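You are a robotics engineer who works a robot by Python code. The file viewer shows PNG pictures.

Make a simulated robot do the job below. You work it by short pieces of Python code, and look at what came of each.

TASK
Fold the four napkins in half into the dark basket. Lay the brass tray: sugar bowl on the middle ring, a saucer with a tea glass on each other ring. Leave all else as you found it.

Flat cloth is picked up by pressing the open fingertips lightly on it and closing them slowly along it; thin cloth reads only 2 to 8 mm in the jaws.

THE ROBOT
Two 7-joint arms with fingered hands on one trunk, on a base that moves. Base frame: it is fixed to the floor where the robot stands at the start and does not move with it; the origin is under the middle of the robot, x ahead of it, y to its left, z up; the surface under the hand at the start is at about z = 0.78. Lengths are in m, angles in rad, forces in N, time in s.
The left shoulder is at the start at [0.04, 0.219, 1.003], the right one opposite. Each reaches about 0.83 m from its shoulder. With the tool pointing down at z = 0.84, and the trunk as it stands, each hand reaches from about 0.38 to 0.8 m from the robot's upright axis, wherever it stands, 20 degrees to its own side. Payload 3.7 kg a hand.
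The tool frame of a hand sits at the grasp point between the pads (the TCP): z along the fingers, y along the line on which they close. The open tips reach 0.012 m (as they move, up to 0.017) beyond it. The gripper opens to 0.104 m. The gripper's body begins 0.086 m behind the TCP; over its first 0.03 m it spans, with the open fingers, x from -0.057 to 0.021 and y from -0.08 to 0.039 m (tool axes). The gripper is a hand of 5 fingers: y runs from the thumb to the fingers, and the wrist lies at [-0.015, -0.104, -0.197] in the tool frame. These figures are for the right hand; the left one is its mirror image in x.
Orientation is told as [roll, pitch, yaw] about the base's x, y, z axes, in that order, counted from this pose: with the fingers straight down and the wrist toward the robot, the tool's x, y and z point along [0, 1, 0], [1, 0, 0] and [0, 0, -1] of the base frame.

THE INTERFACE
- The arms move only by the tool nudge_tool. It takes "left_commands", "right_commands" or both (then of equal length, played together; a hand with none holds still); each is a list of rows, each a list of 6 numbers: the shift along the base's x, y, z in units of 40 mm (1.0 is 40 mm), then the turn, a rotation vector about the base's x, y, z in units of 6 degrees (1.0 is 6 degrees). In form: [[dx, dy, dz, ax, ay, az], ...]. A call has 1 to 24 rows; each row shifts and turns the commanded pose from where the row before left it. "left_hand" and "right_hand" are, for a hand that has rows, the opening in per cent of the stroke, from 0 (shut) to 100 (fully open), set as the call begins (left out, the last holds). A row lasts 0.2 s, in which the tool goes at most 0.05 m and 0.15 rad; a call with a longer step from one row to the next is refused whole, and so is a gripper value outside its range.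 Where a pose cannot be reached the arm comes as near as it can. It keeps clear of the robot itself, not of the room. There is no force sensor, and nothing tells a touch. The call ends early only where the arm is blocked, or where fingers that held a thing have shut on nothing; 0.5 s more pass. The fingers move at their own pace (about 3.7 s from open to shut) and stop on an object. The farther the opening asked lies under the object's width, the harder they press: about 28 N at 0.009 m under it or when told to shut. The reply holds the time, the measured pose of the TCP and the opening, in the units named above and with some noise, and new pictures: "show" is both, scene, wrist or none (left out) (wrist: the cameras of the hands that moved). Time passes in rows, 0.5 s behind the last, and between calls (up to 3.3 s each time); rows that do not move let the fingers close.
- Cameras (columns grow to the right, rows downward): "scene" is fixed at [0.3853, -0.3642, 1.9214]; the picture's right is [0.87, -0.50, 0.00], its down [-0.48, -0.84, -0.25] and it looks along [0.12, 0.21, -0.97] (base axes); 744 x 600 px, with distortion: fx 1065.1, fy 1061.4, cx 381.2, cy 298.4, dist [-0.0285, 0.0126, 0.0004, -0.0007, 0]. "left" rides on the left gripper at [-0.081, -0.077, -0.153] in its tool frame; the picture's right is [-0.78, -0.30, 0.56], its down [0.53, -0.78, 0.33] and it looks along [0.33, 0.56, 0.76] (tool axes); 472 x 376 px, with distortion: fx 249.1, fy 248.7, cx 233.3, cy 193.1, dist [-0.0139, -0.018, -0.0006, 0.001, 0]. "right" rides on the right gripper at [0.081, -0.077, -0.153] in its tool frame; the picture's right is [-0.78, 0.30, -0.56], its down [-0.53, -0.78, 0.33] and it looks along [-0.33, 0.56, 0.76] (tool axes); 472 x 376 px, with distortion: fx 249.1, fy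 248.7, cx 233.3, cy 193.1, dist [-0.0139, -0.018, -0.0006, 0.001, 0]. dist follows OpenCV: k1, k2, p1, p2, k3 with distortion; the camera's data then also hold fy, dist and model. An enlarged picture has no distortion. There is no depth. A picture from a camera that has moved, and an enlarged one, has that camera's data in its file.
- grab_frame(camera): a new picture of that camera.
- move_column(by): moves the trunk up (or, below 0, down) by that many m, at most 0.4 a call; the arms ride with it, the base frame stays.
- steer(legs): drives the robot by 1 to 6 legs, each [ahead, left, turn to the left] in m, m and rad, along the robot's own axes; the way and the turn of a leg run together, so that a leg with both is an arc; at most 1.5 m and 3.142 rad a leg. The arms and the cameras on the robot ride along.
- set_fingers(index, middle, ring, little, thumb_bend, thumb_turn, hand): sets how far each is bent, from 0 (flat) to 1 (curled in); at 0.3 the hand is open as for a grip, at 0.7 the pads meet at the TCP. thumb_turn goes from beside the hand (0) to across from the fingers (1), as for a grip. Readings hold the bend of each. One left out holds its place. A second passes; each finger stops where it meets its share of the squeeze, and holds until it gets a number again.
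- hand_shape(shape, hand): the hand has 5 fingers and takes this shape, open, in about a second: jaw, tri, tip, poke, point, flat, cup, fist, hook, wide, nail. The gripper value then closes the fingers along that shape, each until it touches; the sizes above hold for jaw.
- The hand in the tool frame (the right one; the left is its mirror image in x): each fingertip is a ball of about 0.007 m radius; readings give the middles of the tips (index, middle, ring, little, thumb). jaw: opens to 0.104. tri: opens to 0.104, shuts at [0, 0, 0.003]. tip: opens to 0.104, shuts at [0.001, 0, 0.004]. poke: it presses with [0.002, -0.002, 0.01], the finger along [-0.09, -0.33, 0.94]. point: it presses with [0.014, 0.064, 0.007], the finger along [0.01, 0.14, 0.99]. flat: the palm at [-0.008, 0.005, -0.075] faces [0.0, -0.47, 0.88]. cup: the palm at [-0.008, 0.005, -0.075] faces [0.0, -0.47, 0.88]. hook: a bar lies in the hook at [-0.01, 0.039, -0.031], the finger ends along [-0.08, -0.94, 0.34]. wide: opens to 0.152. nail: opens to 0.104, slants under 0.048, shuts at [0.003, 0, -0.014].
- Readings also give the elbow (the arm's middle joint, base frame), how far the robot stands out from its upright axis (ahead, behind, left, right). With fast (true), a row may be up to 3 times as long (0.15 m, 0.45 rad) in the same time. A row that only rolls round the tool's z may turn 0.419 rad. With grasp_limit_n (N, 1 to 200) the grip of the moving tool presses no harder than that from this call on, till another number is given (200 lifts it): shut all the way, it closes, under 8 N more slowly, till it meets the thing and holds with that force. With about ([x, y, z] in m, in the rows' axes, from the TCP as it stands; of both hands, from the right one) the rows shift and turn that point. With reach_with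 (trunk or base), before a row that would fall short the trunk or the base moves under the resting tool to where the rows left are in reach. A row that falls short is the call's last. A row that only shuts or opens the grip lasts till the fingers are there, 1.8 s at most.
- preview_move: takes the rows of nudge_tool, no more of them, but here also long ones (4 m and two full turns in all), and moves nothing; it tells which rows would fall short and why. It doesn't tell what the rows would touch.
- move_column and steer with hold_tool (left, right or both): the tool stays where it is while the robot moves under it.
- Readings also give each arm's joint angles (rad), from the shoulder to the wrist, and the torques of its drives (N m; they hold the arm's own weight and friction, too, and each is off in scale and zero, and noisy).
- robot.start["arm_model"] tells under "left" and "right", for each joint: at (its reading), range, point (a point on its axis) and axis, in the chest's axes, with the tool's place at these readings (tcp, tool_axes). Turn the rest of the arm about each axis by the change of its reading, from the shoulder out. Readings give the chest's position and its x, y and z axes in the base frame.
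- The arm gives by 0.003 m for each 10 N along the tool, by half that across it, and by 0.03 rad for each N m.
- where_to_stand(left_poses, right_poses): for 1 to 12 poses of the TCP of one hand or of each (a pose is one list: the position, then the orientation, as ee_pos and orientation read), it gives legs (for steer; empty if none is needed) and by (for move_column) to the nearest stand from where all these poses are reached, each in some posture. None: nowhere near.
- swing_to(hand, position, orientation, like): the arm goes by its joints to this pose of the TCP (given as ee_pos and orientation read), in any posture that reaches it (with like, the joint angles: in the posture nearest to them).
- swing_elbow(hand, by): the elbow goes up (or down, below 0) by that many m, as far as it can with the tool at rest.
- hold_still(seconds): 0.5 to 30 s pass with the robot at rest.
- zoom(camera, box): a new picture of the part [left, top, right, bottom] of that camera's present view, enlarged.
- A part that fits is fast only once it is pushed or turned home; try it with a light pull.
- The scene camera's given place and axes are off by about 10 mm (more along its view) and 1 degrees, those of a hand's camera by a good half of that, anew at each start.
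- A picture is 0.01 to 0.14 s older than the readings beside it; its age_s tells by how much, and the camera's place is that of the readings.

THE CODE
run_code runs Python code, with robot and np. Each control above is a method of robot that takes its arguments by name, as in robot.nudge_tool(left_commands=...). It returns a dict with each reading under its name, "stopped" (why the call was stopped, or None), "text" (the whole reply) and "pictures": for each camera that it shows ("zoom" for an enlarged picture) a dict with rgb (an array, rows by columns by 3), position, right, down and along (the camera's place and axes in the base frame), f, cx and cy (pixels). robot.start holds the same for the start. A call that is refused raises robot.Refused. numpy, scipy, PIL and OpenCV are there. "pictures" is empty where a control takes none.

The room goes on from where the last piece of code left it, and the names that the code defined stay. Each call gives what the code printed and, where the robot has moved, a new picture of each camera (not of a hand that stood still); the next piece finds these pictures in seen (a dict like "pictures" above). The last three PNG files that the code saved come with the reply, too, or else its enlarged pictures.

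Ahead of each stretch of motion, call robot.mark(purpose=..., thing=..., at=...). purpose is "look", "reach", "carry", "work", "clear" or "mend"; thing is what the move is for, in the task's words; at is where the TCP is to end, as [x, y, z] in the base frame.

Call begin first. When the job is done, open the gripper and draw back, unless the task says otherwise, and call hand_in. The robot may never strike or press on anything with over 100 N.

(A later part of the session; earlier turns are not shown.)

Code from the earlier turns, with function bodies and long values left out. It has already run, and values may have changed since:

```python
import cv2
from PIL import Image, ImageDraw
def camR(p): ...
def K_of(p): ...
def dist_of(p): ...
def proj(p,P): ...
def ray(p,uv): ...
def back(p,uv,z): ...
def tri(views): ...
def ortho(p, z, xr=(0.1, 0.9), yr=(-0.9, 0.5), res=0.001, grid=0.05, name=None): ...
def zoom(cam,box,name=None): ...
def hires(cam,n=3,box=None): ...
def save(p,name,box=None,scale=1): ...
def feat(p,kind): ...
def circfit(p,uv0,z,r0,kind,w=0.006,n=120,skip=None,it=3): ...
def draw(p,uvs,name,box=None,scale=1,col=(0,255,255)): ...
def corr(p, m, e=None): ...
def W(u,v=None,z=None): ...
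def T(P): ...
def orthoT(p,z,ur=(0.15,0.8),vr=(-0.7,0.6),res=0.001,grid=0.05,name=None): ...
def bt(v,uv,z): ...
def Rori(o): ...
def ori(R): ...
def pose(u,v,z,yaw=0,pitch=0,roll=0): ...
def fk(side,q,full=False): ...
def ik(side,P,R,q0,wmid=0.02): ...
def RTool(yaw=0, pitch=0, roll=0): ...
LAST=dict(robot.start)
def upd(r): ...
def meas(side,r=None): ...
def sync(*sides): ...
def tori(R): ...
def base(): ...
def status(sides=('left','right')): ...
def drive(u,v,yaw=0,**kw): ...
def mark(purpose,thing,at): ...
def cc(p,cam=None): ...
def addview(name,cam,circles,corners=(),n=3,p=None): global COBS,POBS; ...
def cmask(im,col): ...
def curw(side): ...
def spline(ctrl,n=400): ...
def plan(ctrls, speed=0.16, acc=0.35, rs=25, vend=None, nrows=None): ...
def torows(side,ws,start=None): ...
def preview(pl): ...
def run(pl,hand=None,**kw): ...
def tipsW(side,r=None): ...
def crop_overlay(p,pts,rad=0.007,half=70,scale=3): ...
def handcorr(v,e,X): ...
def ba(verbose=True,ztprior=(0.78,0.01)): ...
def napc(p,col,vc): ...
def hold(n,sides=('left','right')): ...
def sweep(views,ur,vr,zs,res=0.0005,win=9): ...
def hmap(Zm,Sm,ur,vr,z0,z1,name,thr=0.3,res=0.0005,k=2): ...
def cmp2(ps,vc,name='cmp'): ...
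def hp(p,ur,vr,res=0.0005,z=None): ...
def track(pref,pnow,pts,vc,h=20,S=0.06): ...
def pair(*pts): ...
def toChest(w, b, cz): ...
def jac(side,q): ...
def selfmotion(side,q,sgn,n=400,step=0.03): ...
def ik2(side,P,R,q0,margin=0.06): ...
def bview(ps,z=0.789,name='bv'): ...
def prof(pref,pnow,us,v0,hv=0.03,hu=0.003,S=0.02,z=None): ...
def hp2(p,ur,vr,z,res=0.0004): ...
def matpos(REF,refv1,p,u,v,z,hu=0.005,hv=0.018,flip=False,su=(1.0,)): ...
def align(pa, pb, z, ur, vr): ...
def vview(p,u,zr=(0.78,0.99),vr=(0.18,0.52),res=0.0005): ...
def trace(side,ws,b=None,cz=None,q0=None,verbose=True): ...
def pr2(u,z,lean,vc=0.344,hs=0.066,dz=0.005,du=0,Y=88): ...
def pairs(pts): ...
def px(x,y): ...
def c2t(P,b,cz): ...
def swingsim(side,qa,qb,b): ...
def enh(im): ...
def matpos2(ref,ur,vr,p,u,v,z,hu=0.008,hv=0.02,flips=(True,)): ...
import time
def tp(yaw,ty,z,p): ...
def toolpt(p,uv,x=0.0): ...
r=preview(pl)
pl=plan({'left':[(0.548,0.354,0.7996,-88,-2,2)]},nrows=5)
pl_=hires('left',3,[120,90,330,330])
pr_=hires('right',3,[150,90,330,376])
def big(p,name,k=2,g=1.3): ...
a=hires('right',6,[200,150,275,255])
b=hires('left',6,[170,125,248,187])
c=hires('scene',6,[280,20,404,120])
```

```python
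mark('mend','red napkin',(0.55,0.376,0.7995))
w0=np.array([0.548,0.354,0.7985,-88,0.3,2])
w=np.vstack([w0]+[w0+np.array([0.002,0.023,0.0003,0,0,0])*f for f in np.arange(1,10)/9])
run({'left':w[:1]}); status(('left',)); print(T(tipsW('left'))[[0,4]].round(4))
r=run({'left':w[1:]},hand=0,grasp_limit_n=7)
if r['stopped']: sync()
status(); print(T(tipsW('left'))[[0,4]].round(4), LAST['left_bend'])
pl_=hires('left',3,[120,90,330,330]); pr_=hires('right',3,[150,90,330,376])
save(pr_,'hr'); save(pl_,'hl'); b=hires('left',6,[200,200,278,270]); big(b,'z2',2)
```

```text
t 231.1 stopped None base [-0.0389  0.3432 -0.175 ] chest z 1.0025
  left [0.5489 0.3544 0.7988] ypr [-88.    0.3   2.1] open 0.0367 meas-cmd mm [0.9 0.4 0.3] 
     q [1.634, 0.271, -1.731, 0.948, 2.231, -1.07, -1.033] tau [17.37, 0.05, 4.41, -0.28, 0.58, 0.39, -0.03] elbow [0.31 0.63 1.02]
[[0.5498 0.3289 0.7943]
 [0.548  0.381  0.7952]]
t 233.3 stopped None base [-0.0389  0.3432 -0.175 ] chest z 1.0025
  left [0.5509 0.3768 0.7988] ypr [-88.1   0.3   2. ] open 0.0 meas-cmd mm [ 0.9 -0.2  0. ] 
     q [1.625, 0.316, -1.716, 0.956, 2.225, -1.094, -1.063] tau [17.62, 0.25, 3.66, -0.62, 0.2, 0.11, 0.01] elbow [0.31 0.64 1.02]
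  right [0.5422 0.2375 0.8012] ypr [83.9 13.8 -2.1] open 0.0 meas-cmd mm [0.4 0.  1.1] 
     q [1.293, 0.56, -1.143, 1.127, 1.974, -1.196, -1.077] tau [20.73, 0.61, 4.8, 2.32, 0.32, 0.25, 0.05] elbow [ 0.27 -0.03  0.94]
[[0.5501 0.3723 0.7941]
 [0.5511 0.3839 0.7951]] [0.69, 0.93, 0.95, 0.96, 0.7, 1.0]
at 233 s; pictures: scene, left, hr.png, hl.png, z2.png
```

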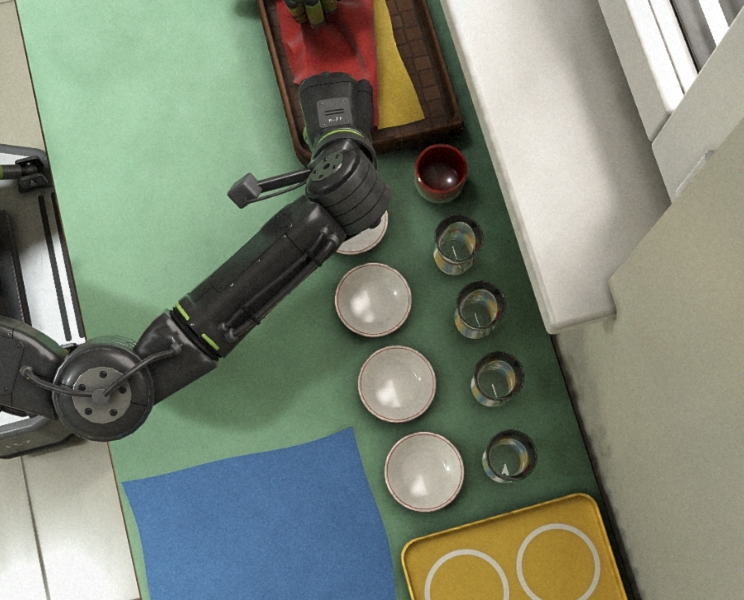

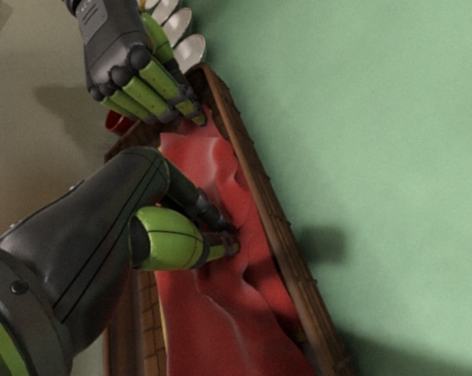

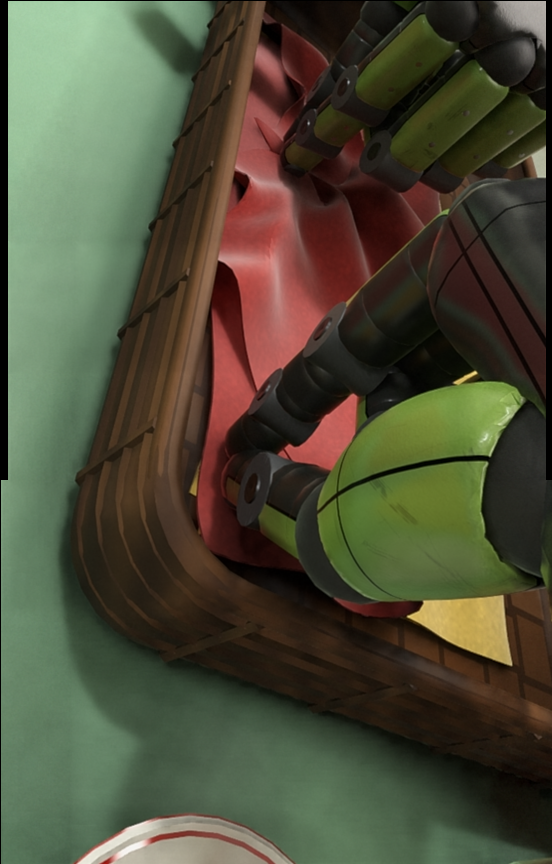

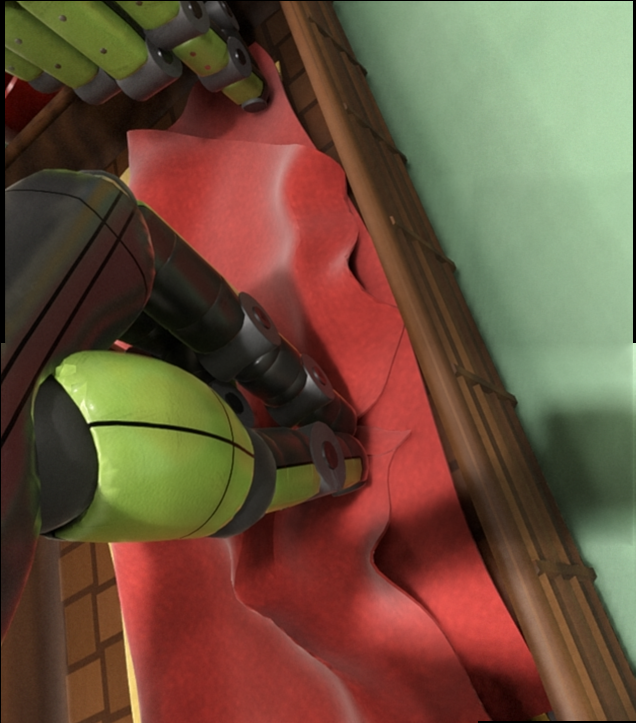

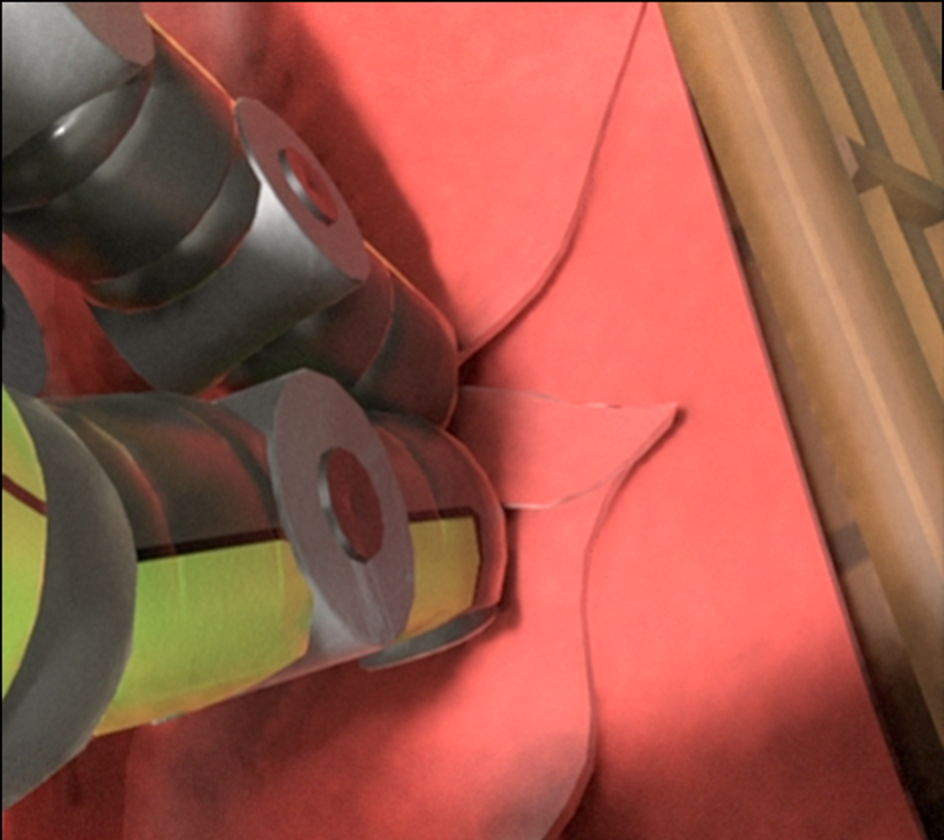

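```python
mark('mend','red napkin',(0.565,0.35,0.85))
pl=plan({'left':[(0.551,0.375,0.815,-88,0,2),(0.565,0.352,0.852,-88,0,2)]},speed=0.05,acc=0.1)
r=run(pl,hand=0,grasp_limit_n=14)
if r['stopped']: sync()
status(); print(LAST['left_bend'])
pl_=hires('left',3,[120,90,330,330]); pr_=hires('right',3,[150,60,330,376])
save(pr_,'hr'); save(pl_,'hl')
```

```text
t 235.7 stopped None base [-0.0389  0.3432 -0.175 ] chest z 1.0022
  left [0.5662 0.3518 0.8505] ypr [-88.   -0.3   2.1] open 0.0 meas-cmd mm [ 1.2 -0.2 -1.5] 
     q [1.705, 0.187, -1.709, 0.771, 2.271, -1.204, -1.061] tau [20.02, 0.34, 4.3, -0.49, 0.7, 0.37, 0.08] elbow [0.31 0.6  1.04]
  right [0.5424 0.2376 0.8011] ypr [83.9 13.8 -2. ] open 0.0 meas-cmd mm [0.6 0.1 1. ] 
     q [1.295, 0.562, -1.143, 1.129, 1.974, -1.196, -1.075] tau [20.85, 1.04, 4.67, 2.51, 0.33, 0.28, 0.01] elbow [ 0.27 -0.03  0.94]
[0.69, 0.97, 0.98, 1.0, 0.7, 1.0]
at 236 s; pictures: scene, left, hr.png, hl.png
```

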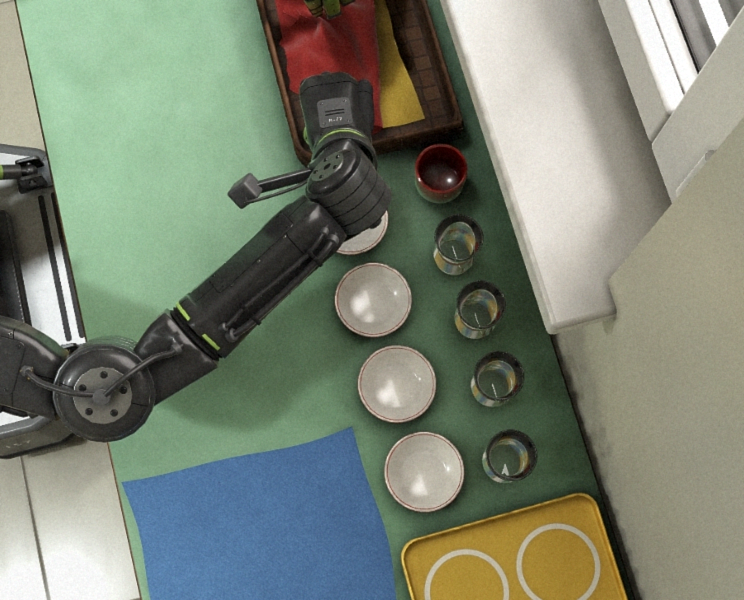

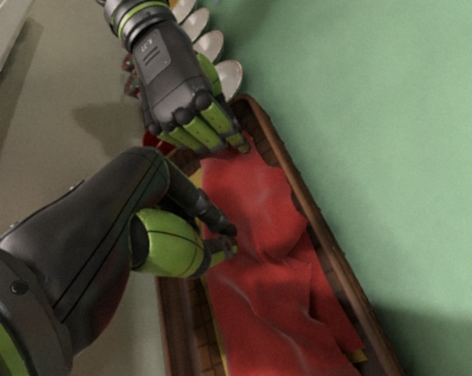

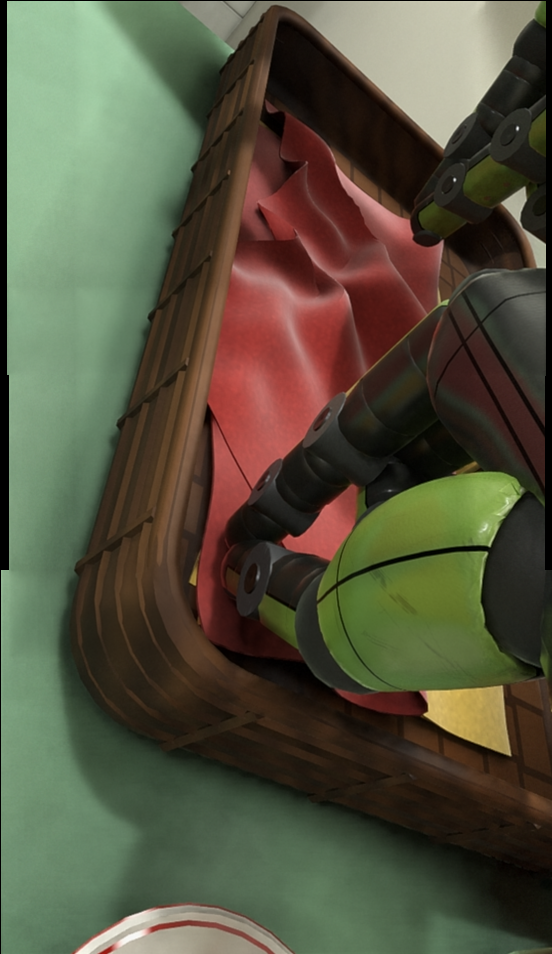

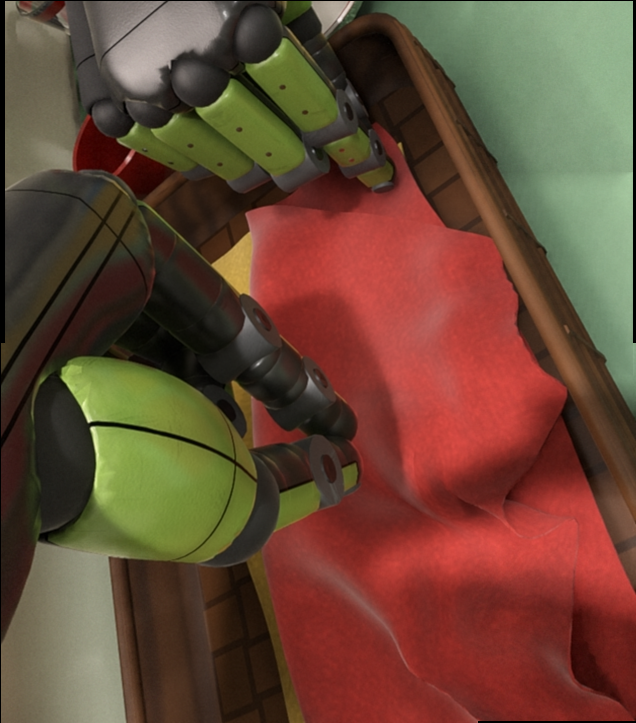

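```python
pl_=hires('left',3,[120,90,400,376]); ps_=hires('scene',4,[240,0,480,170])
save(pl_,'hl'); bview([pl_,pr_,ps_],z=0.791)
b=hires('left',6,[200,150,320,290]); big(b,'z2',1.2)
```

```text
at 236 s; pictures: hl.png, bv.png, z2.png
```

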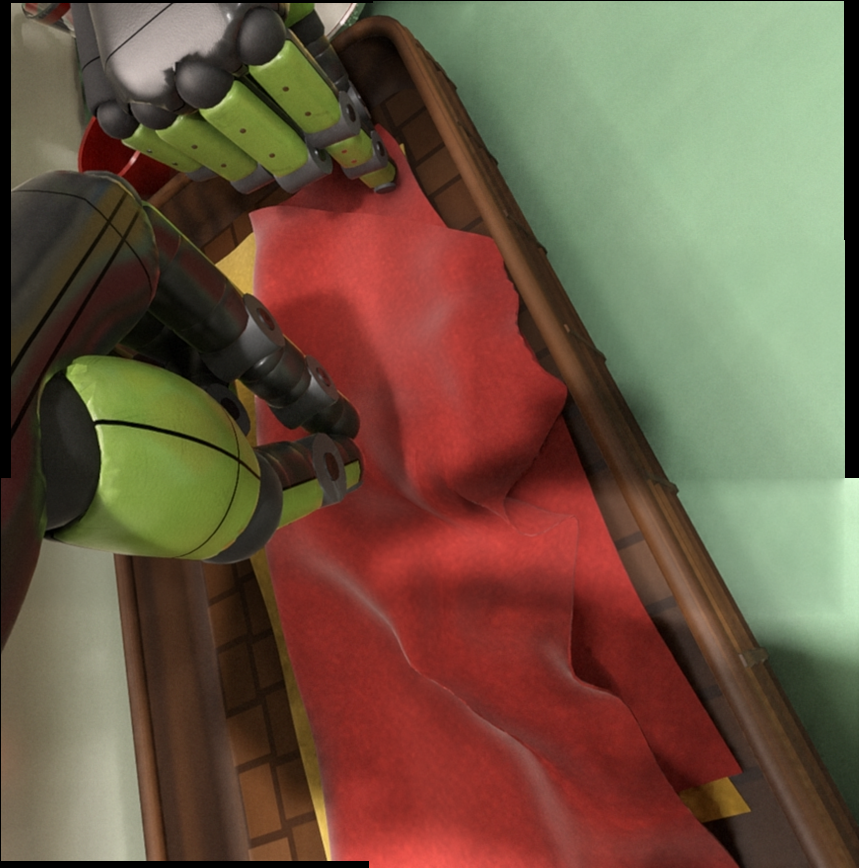

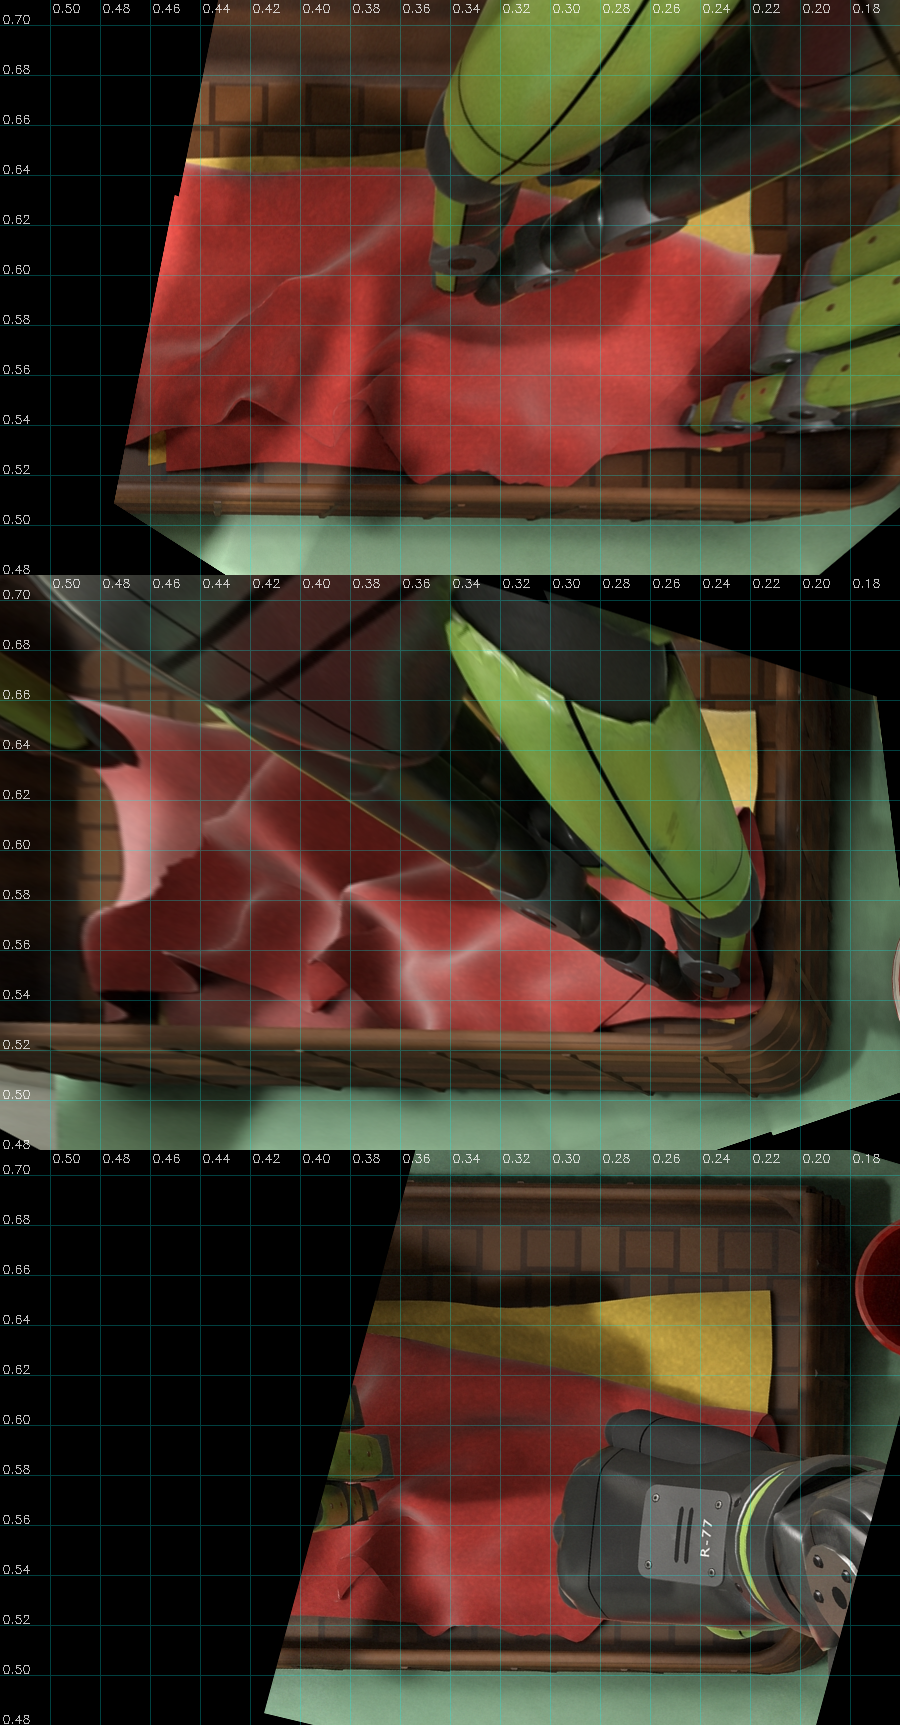

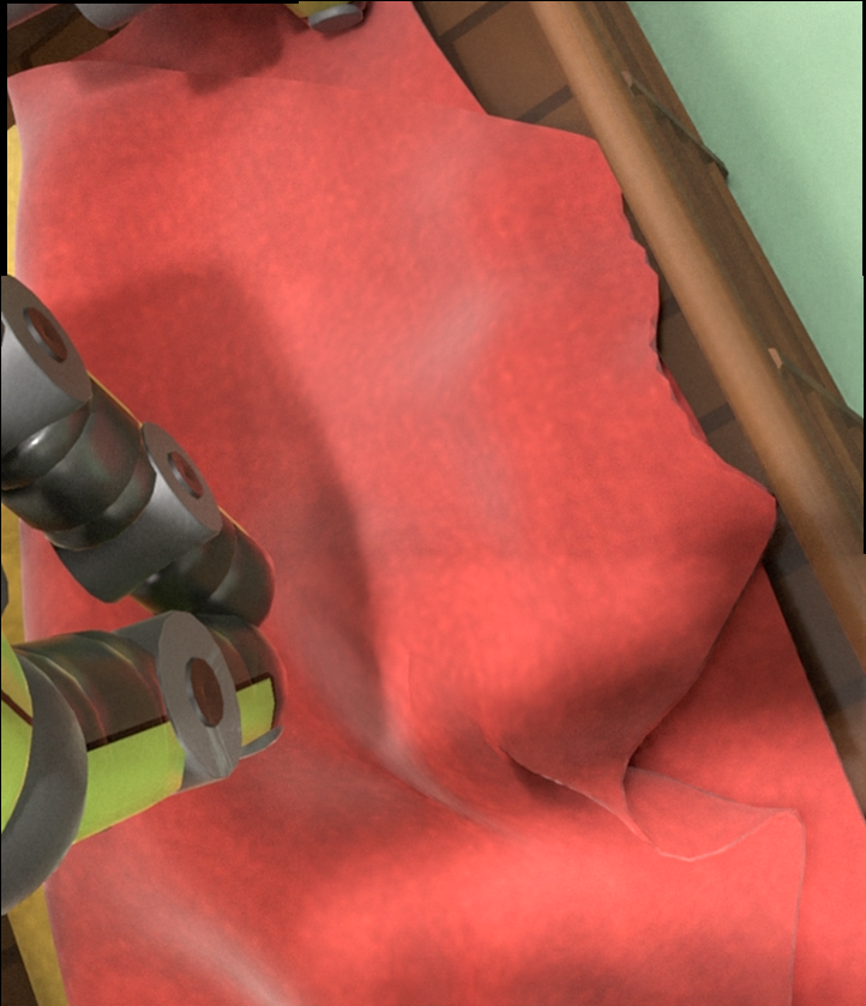

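```python
L5=hires('left',5,[170,110,350,376]); R5=hires('right',5,[200,80,320,260])
big(L5,'z1',0.9,1.3); big(R5,'z2',1.2,1.4)
```

```text
at 236 s; pictures: z1.png, z2.png
```

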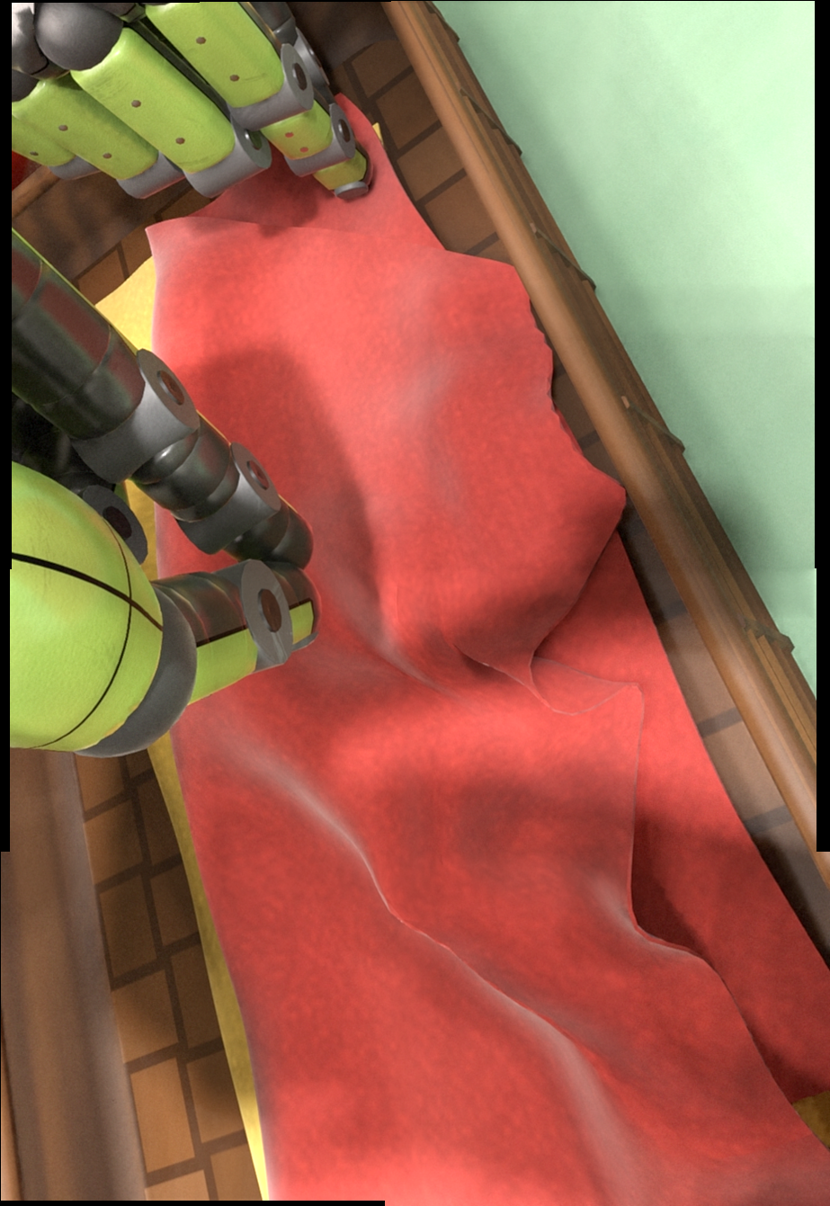

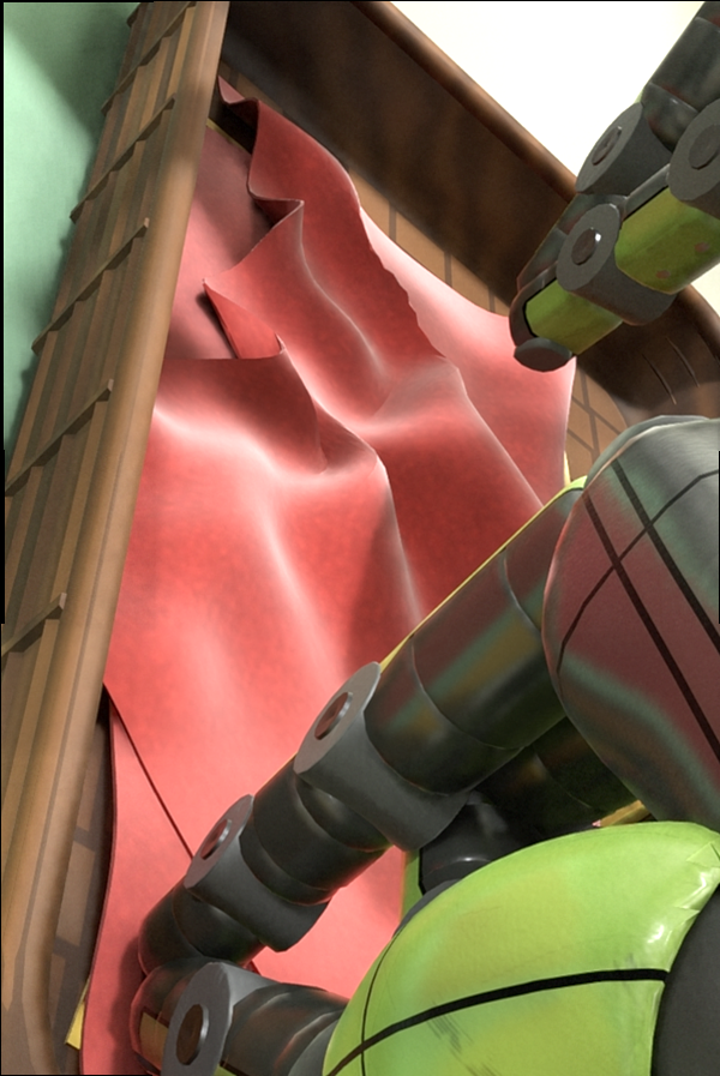

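```python
Lc,Rc=cc(L5),cc(R5)
for nm,ul,ur in [('pleat tip',(640,687),(207,281)),('pleat top',(535,692),(281,345)),('edge ridge',(640,928),(301,203)),('crease kink',(392,912),(409,298)),('cone',(455,645),(317,402)),('cone2',(395,640),(378,455))]:
    X,res=tri([(Lc,np.array(ul)/0.9),(Rc,np.array(ur)/1.2)]); print(nm,T(X).round(4),np.round(res,4))
S5=cc(hires('scene',5,[260,0,420,110]))
Zm,Sm=sweep([Lc,Rc],(0.51,0.65),(0.26,0.47),np.arange(0.786,0.816,0.0007),win=8)
hmap(Zm,Sm,(0.51,0.65),(0.26,0.47),0.786,0.816,'hm',thr=0.25)
```

```text
pleat tip [0.5314 0.3879 0.7955] [0.0015 0.0015]
pleat top [0.5493 0.3811 0.7981] [0.0009 0.0009]
edge ridge [0.5469 0.4242 0.8036] [0.0015 0.0015]
crease kink [0.5793 0.4098 0.812 ] [0.0052 0.0052]
cone [0.5583 0.3673 0.8013] [0.0006 0.0006]
cone2 [0.5707 0.3608 0.8035] [0.0006 0.0006]
at 236 s; pictures: hm.png
```

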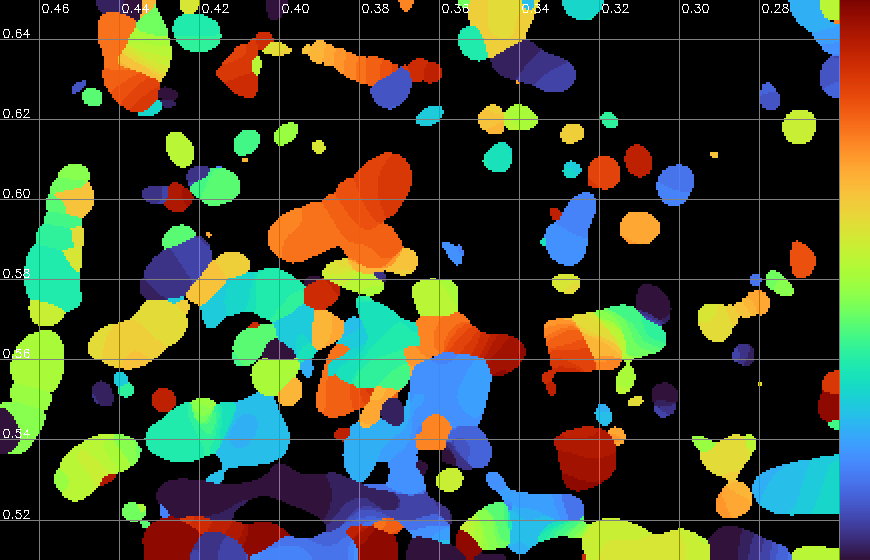

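```python
def avg(cam,n,box,k=5):
    ps=[hires(cam,n,box) for _ in range(k)]; p=dict(ps[0]); h=min(q['rgb'].shape[0] for q in ps); w=min(q['rgb'].shape[1] for q in ps)
    p['rgb']=np.mean([q['rgb'][:h,:w].astype(np.float32) for q in ps],0); return p
t0=time.time()
La=avg('left',5,[200,140,330,310],4); Ra=avg('right',5,[205,100,295,230],4); Sa=avg('scene',6,[275,0,399,100],6)
print(time.time()-t0)
def tex(p,z,ur,vr,res):
    im=orthoT(p,z,ur=ur,vr=vr,res=res,grid=0).astype(np.float32); g=np.log(im[...,0]+8)
    ok=((im[...,0]>1.45*im[...,1])&(im[...,0]>40)).astype(np.float32)
    b=cv2.GaussianBlur(g,(0,0),1.2)-cv2.GaussianBlur(g,(0,0),3.5)
    return b,cv2.erode(ok,np.ones((9,9)))
out=[]
for p in (La,Ra,Sa):
    b,ok=tex(cc(p),0.797,(0.51,0.63),(0.27,0.42),0.0003); out.append((128+b*ok*6000).clip(0,255).astype(np.uint8))
Image.fromarray(np.hstack(out)).save('tex.png')
```

```text
18.69427990913391
at 236 s; pictures: tex.png
```

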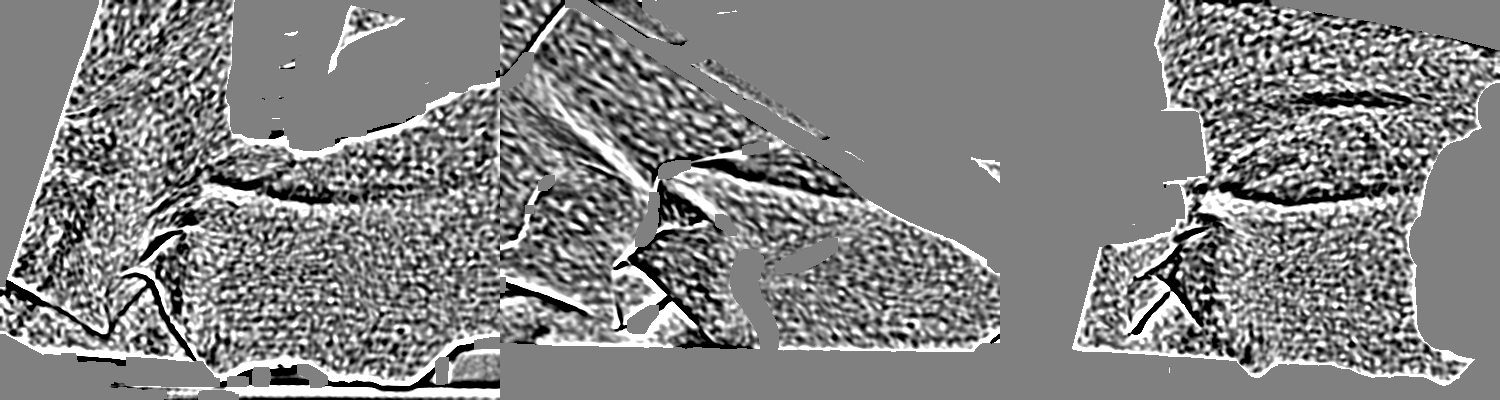

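```python
def texn(p,z,ur,vr,res):
    b,ok=tex(p,z,ur,vr,res); b=b/np.sqrt(cv2.GaussianBlur(b*b,(0,0),4)+1e-6); return (b.clip(-2,2)*ok).astype(np.float32)
def match(p1,p2,z,ur,vr,res=0.0003,step=0.005,hw=16,sr=45,thr=0.42):
    A=texn(p1,z,ur,vr,res); B=texn(p2,z,ur,vr,res); pts=[]
    Bp=np.pad(B,sr)
    for r in range(hw,A.shape[0]-hw,int(step/res)):
        for c in range(hw,A.shape[1]-hw,int(step/res)):
            t=A[r-hw:r+hw,c-hw:c+hw]
            if (t==0).mean()>0.2: continue
            m=cv2.matchTemplate(Bp[r-hw:r+hw+2*sr,c-hw:c+hw+2*sr],t,cv2.TM_CCORR)/(t*t).sum()
            j=np.unravel_index(m.argmax(),m.shape)
            if m.max()<thr: continue
            P1=W(ur[1]-r*res,vr[1]-c*res,z); P2=W(ur[1]-(r+j[0]-sr)*res,vr[1]-(c+j[1]-sr)*res,z)
            d1=P1-p1['position']; d2=P2-p2['position']; n=np.cross(d1,d2); n/=np.linalg.norm(n)
            s=np.linalg.lstsq(np.c_[d1,-d2],p2['position']-p1['position'],rcond=None)[0]
            pts.append(np.r_[T(p1['position']+s[0]*d1),(P2-P1)@n,m.max()])
    return np.array(pts)
def showpts(pts,p,ur,vr,name,z0=0.79):
    res=0.00015; im=orthoT(p,0.795,ur=ur,vr=vr,res=res,grid=0.02).clip(0,255).astype(np.uint8).copy()
    for q in pts:
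        cv2.putText(im,'%d'%round((q[2]-z0)*1000),(int((vr[1]-q[1])/res)-6,int((ur[1]-q[0])/res)+4),0,0.42,(255,255,255),1)
    Image.fromarray(im).save(name+'.png')
ur_,vr_=(0.51,0.63),(0.27,0.42)
m1=match(cc(La),cc(Sa),0.797,ur_,vr_); print(len(m1),np.round(np.percentile(m1[:,3],[10,25,50,75,90]),4))
m2=match(cc(La),cc(Ra),0.797,ur_,vr_,sr=60); print(len(m2),np.round(np.percentile(m2[:,3],[10,25,50,75,90]),4))
Lu=dict(cc(La)); Lu['rgb']=La['rgb'].astype(np.uint8)
showpts(m1[np.abs(m1[:,3]-np.median(m1[:,3]))<0.0008],Lu,ur_,vr_,'m1'); showpts(m2[np.abs(m2[:,3]-np.median(m2[:,3]))<0.0008],Lu,ur_,vr_,'m2')
```

```text
194 [-0.0027 -0.0021 -0.0019 -0.0007  0.0055]
189 [-0.0073  0.0001  0.0024  0.005   0.0124]
at 236 s; pictures: m1.png, m2.png
```

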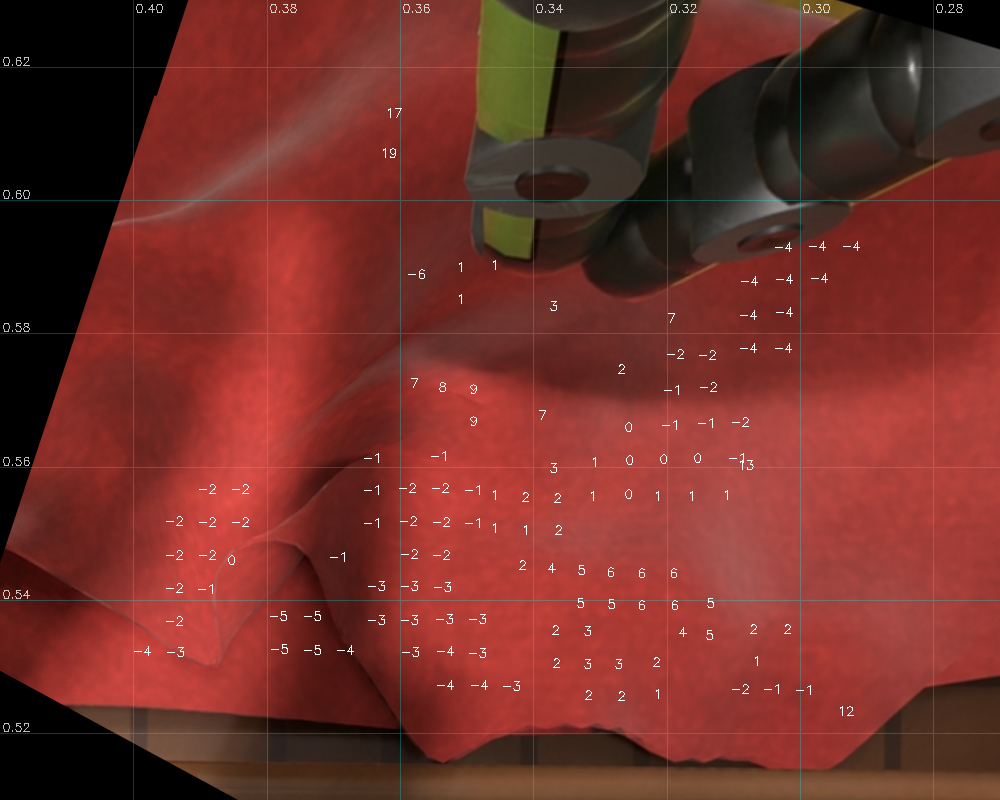

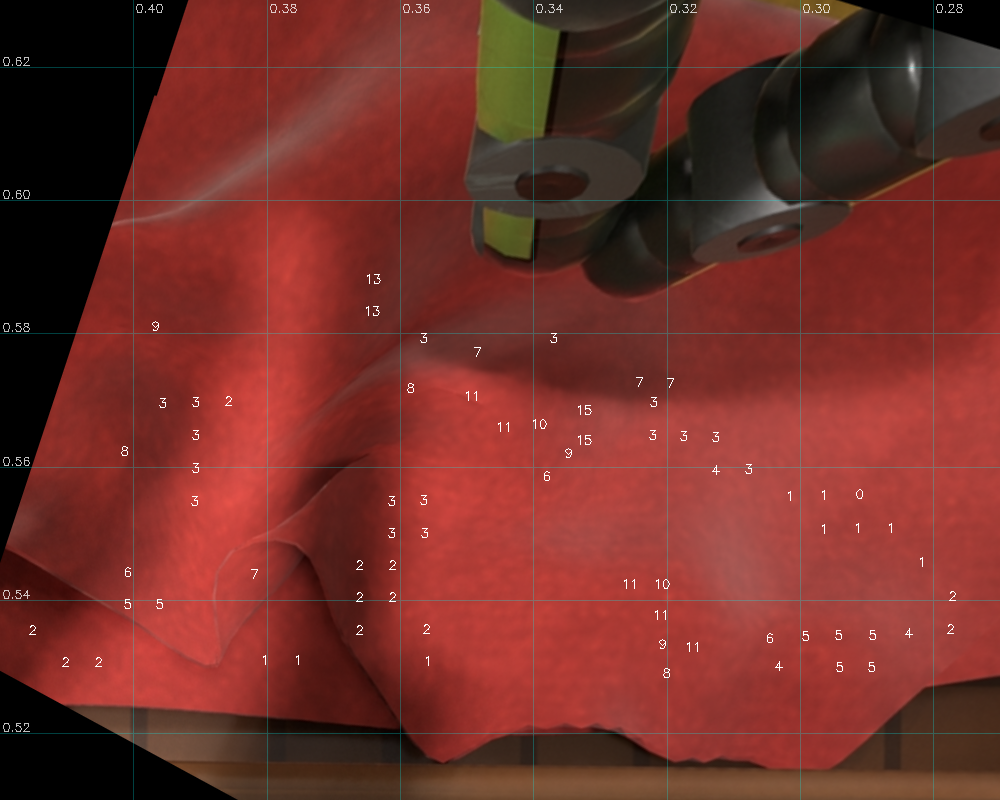

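```python
mark('mend','red napkin',(0.570,0.346,0.800))
pl=plan({'left':[(0.568,0.348,0.852,-20,0,0),(0.570,0.347,0.835,0,0,0),(0.570,0.347,0.8015,0,0.6,0)]},speed=0.08,acc=0.25,rs=35,vend=(0.025,0.01))
r=preview(pl)
if 'every row' in r['text']:
    run(pl,hand=25); status(); print(T(tipsW('left'))[[0,4]].round(4))
    a=hires('right',5,[200,100,295,230]); big(a,'z1',1.5)
    b=hires('left',5,[185,185,290,295]); big(b,'z2',1.7)
```

```text
preview rows 17 : every row is in reach
left fingertips at the last pose, as now bent (base frame): [[0.643, 0.19, 0.797], [0.638, 0.201, 0.854], [0.64, 0.218, 0.861], [0.642, 0.229, 0.867], [0.634, 0.196, 0.798]]
t 239.6 stopped None base [-0.0389  0.3432 -0.175 ] chest z 1.0024
  left [0.5704 0.3472 0.8006] ypr [0.2 0.3 0. ] open 0.0268 meas-cmd mm [ 0.4  0.2 -0.9] 
     q [1.855, 0.164, -2.037, 1.33, 1.29, -1.004, 1.344] tau [18.49, -0.14, 4.58, -2.52, -0.44, 0.05, 0.04] elbow [0.31 0.6  1.08]
  right [0.5424 0.2374 0.8011] ypr [83.9 13.8 -2. ] open 0.0 meas-cmd mm [ 0.6 -0.1  1. ] 
     q [1.295, 0.56, -1.143, 1.127, 1.974, -1.196, -1.075] tau [20.43, 0.95, 4.53, 2.54, 0.29, 0.25, 0.06] elbow [ 0.27 -0.03  0.94]
[[0.5891 0.3472 0.7969]
 [0.5493 0.3479 0.7972]]
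at 240 s; pictures: scene, left, z1.png, z2.png
```

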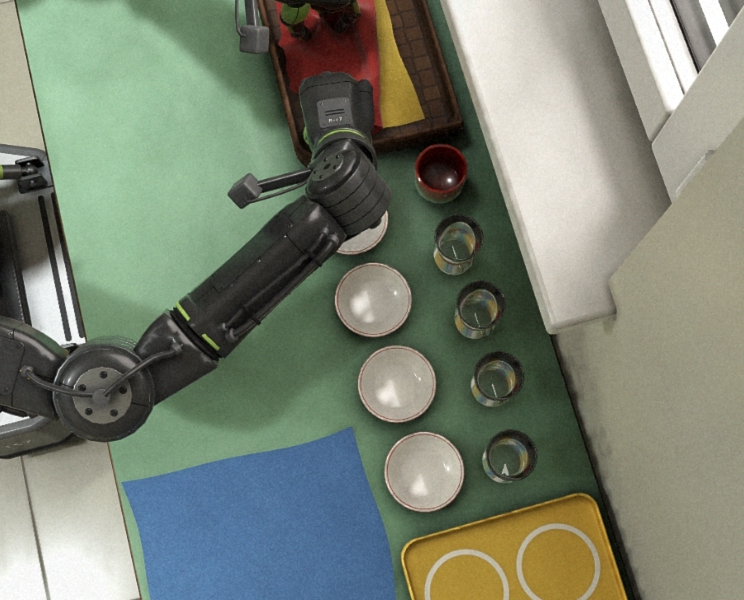

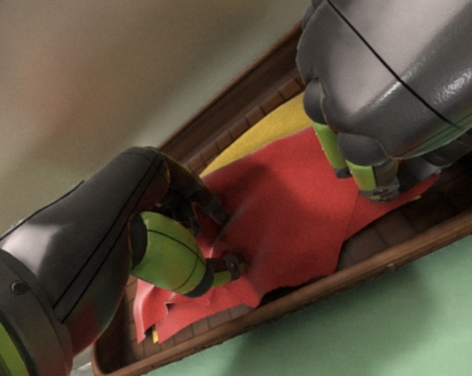

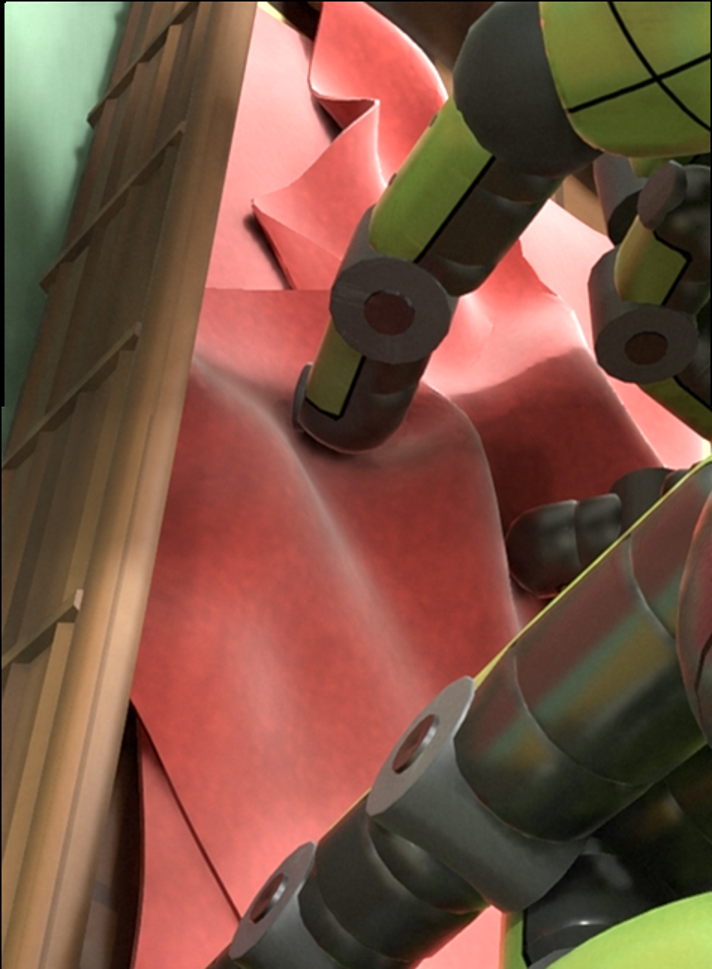

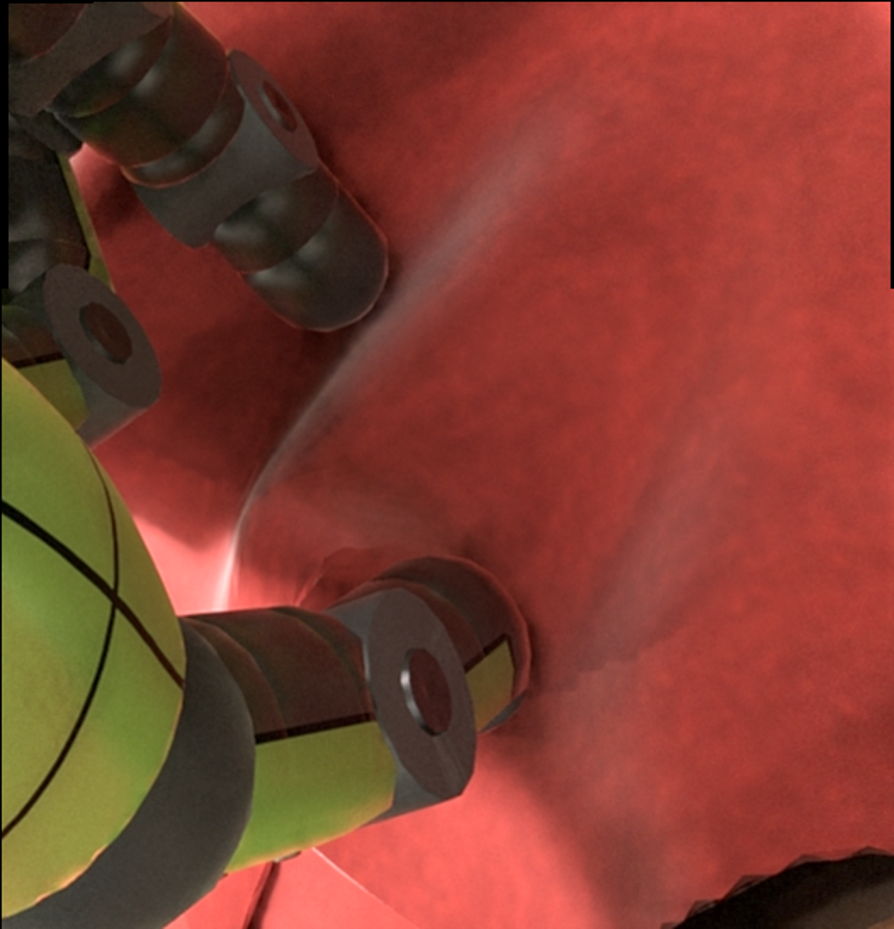

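```python
w0=np.array([0.570,0.347,0.8000,0,0.2,0])
run({'left':w0[None]}); status(('left',)); print(T(tipsW('left'))[[0,4]].round(4))
r=run({'left':np.tile(w0,(6,1))},hand=0,grasp_limit_n=7)
if r['stopped']: sync()
status(('left',)); print(T(tipsW('left'))[[0,4]].round(4), LAST['left_bend'])
a=hires('right',5,[200,100,295,230]); big(a,'z1',1.5)
b=hires('left',5,[185,185,290,295]); big(b,'z2',1.7)
```

```text
t 241.2 stopped None base [-0.0389  0.3432 -0.175 ] chest z 1.0024
  left [0.5708 0.3469 0.7995] ypr [0.2 0.3 0. ] open 0.0169 meas-cmd mm [ 0.8 -0.1 -0.5] 
     q [1.854, 0.161, -2.037, 1.326, 1.288, -1.002, 1.344] tau [18.53, 0.76, 4.53, -2.43, -0.41, 0.09, -0.02] elbow [0.31 0.59 1.08]
[[0.5861 0.3454 0.7963]
 [0.556  0.3467 0.796 ]]
t 242.8 stopped None base [-0.0389  0.3432 -0.175 ] chest z 1.0024
  left [0.5711 0.3476 0.7991] ypr [0.2 0.3 0. ] open 0.0108 meas-cmd mm [ 1.1  0.6 -0.9] 
     q [1.854, 0.162, -2.037, 1.326, 1.288, -1.0, 1.344] tau [18.18, 0.39, 4.69, -2.35, -0.46, 0.1, 0.03] elbow [0.31 0.59 1.08]
[[0.5783 0.347  0.7974]
 [0.5631 0.3471 0.7978]] [0.71, 1.0, 1.0, 1.0, 0.67, 1.0]
at 243 s; pictures: scene, left, z1.png, z2.png
```

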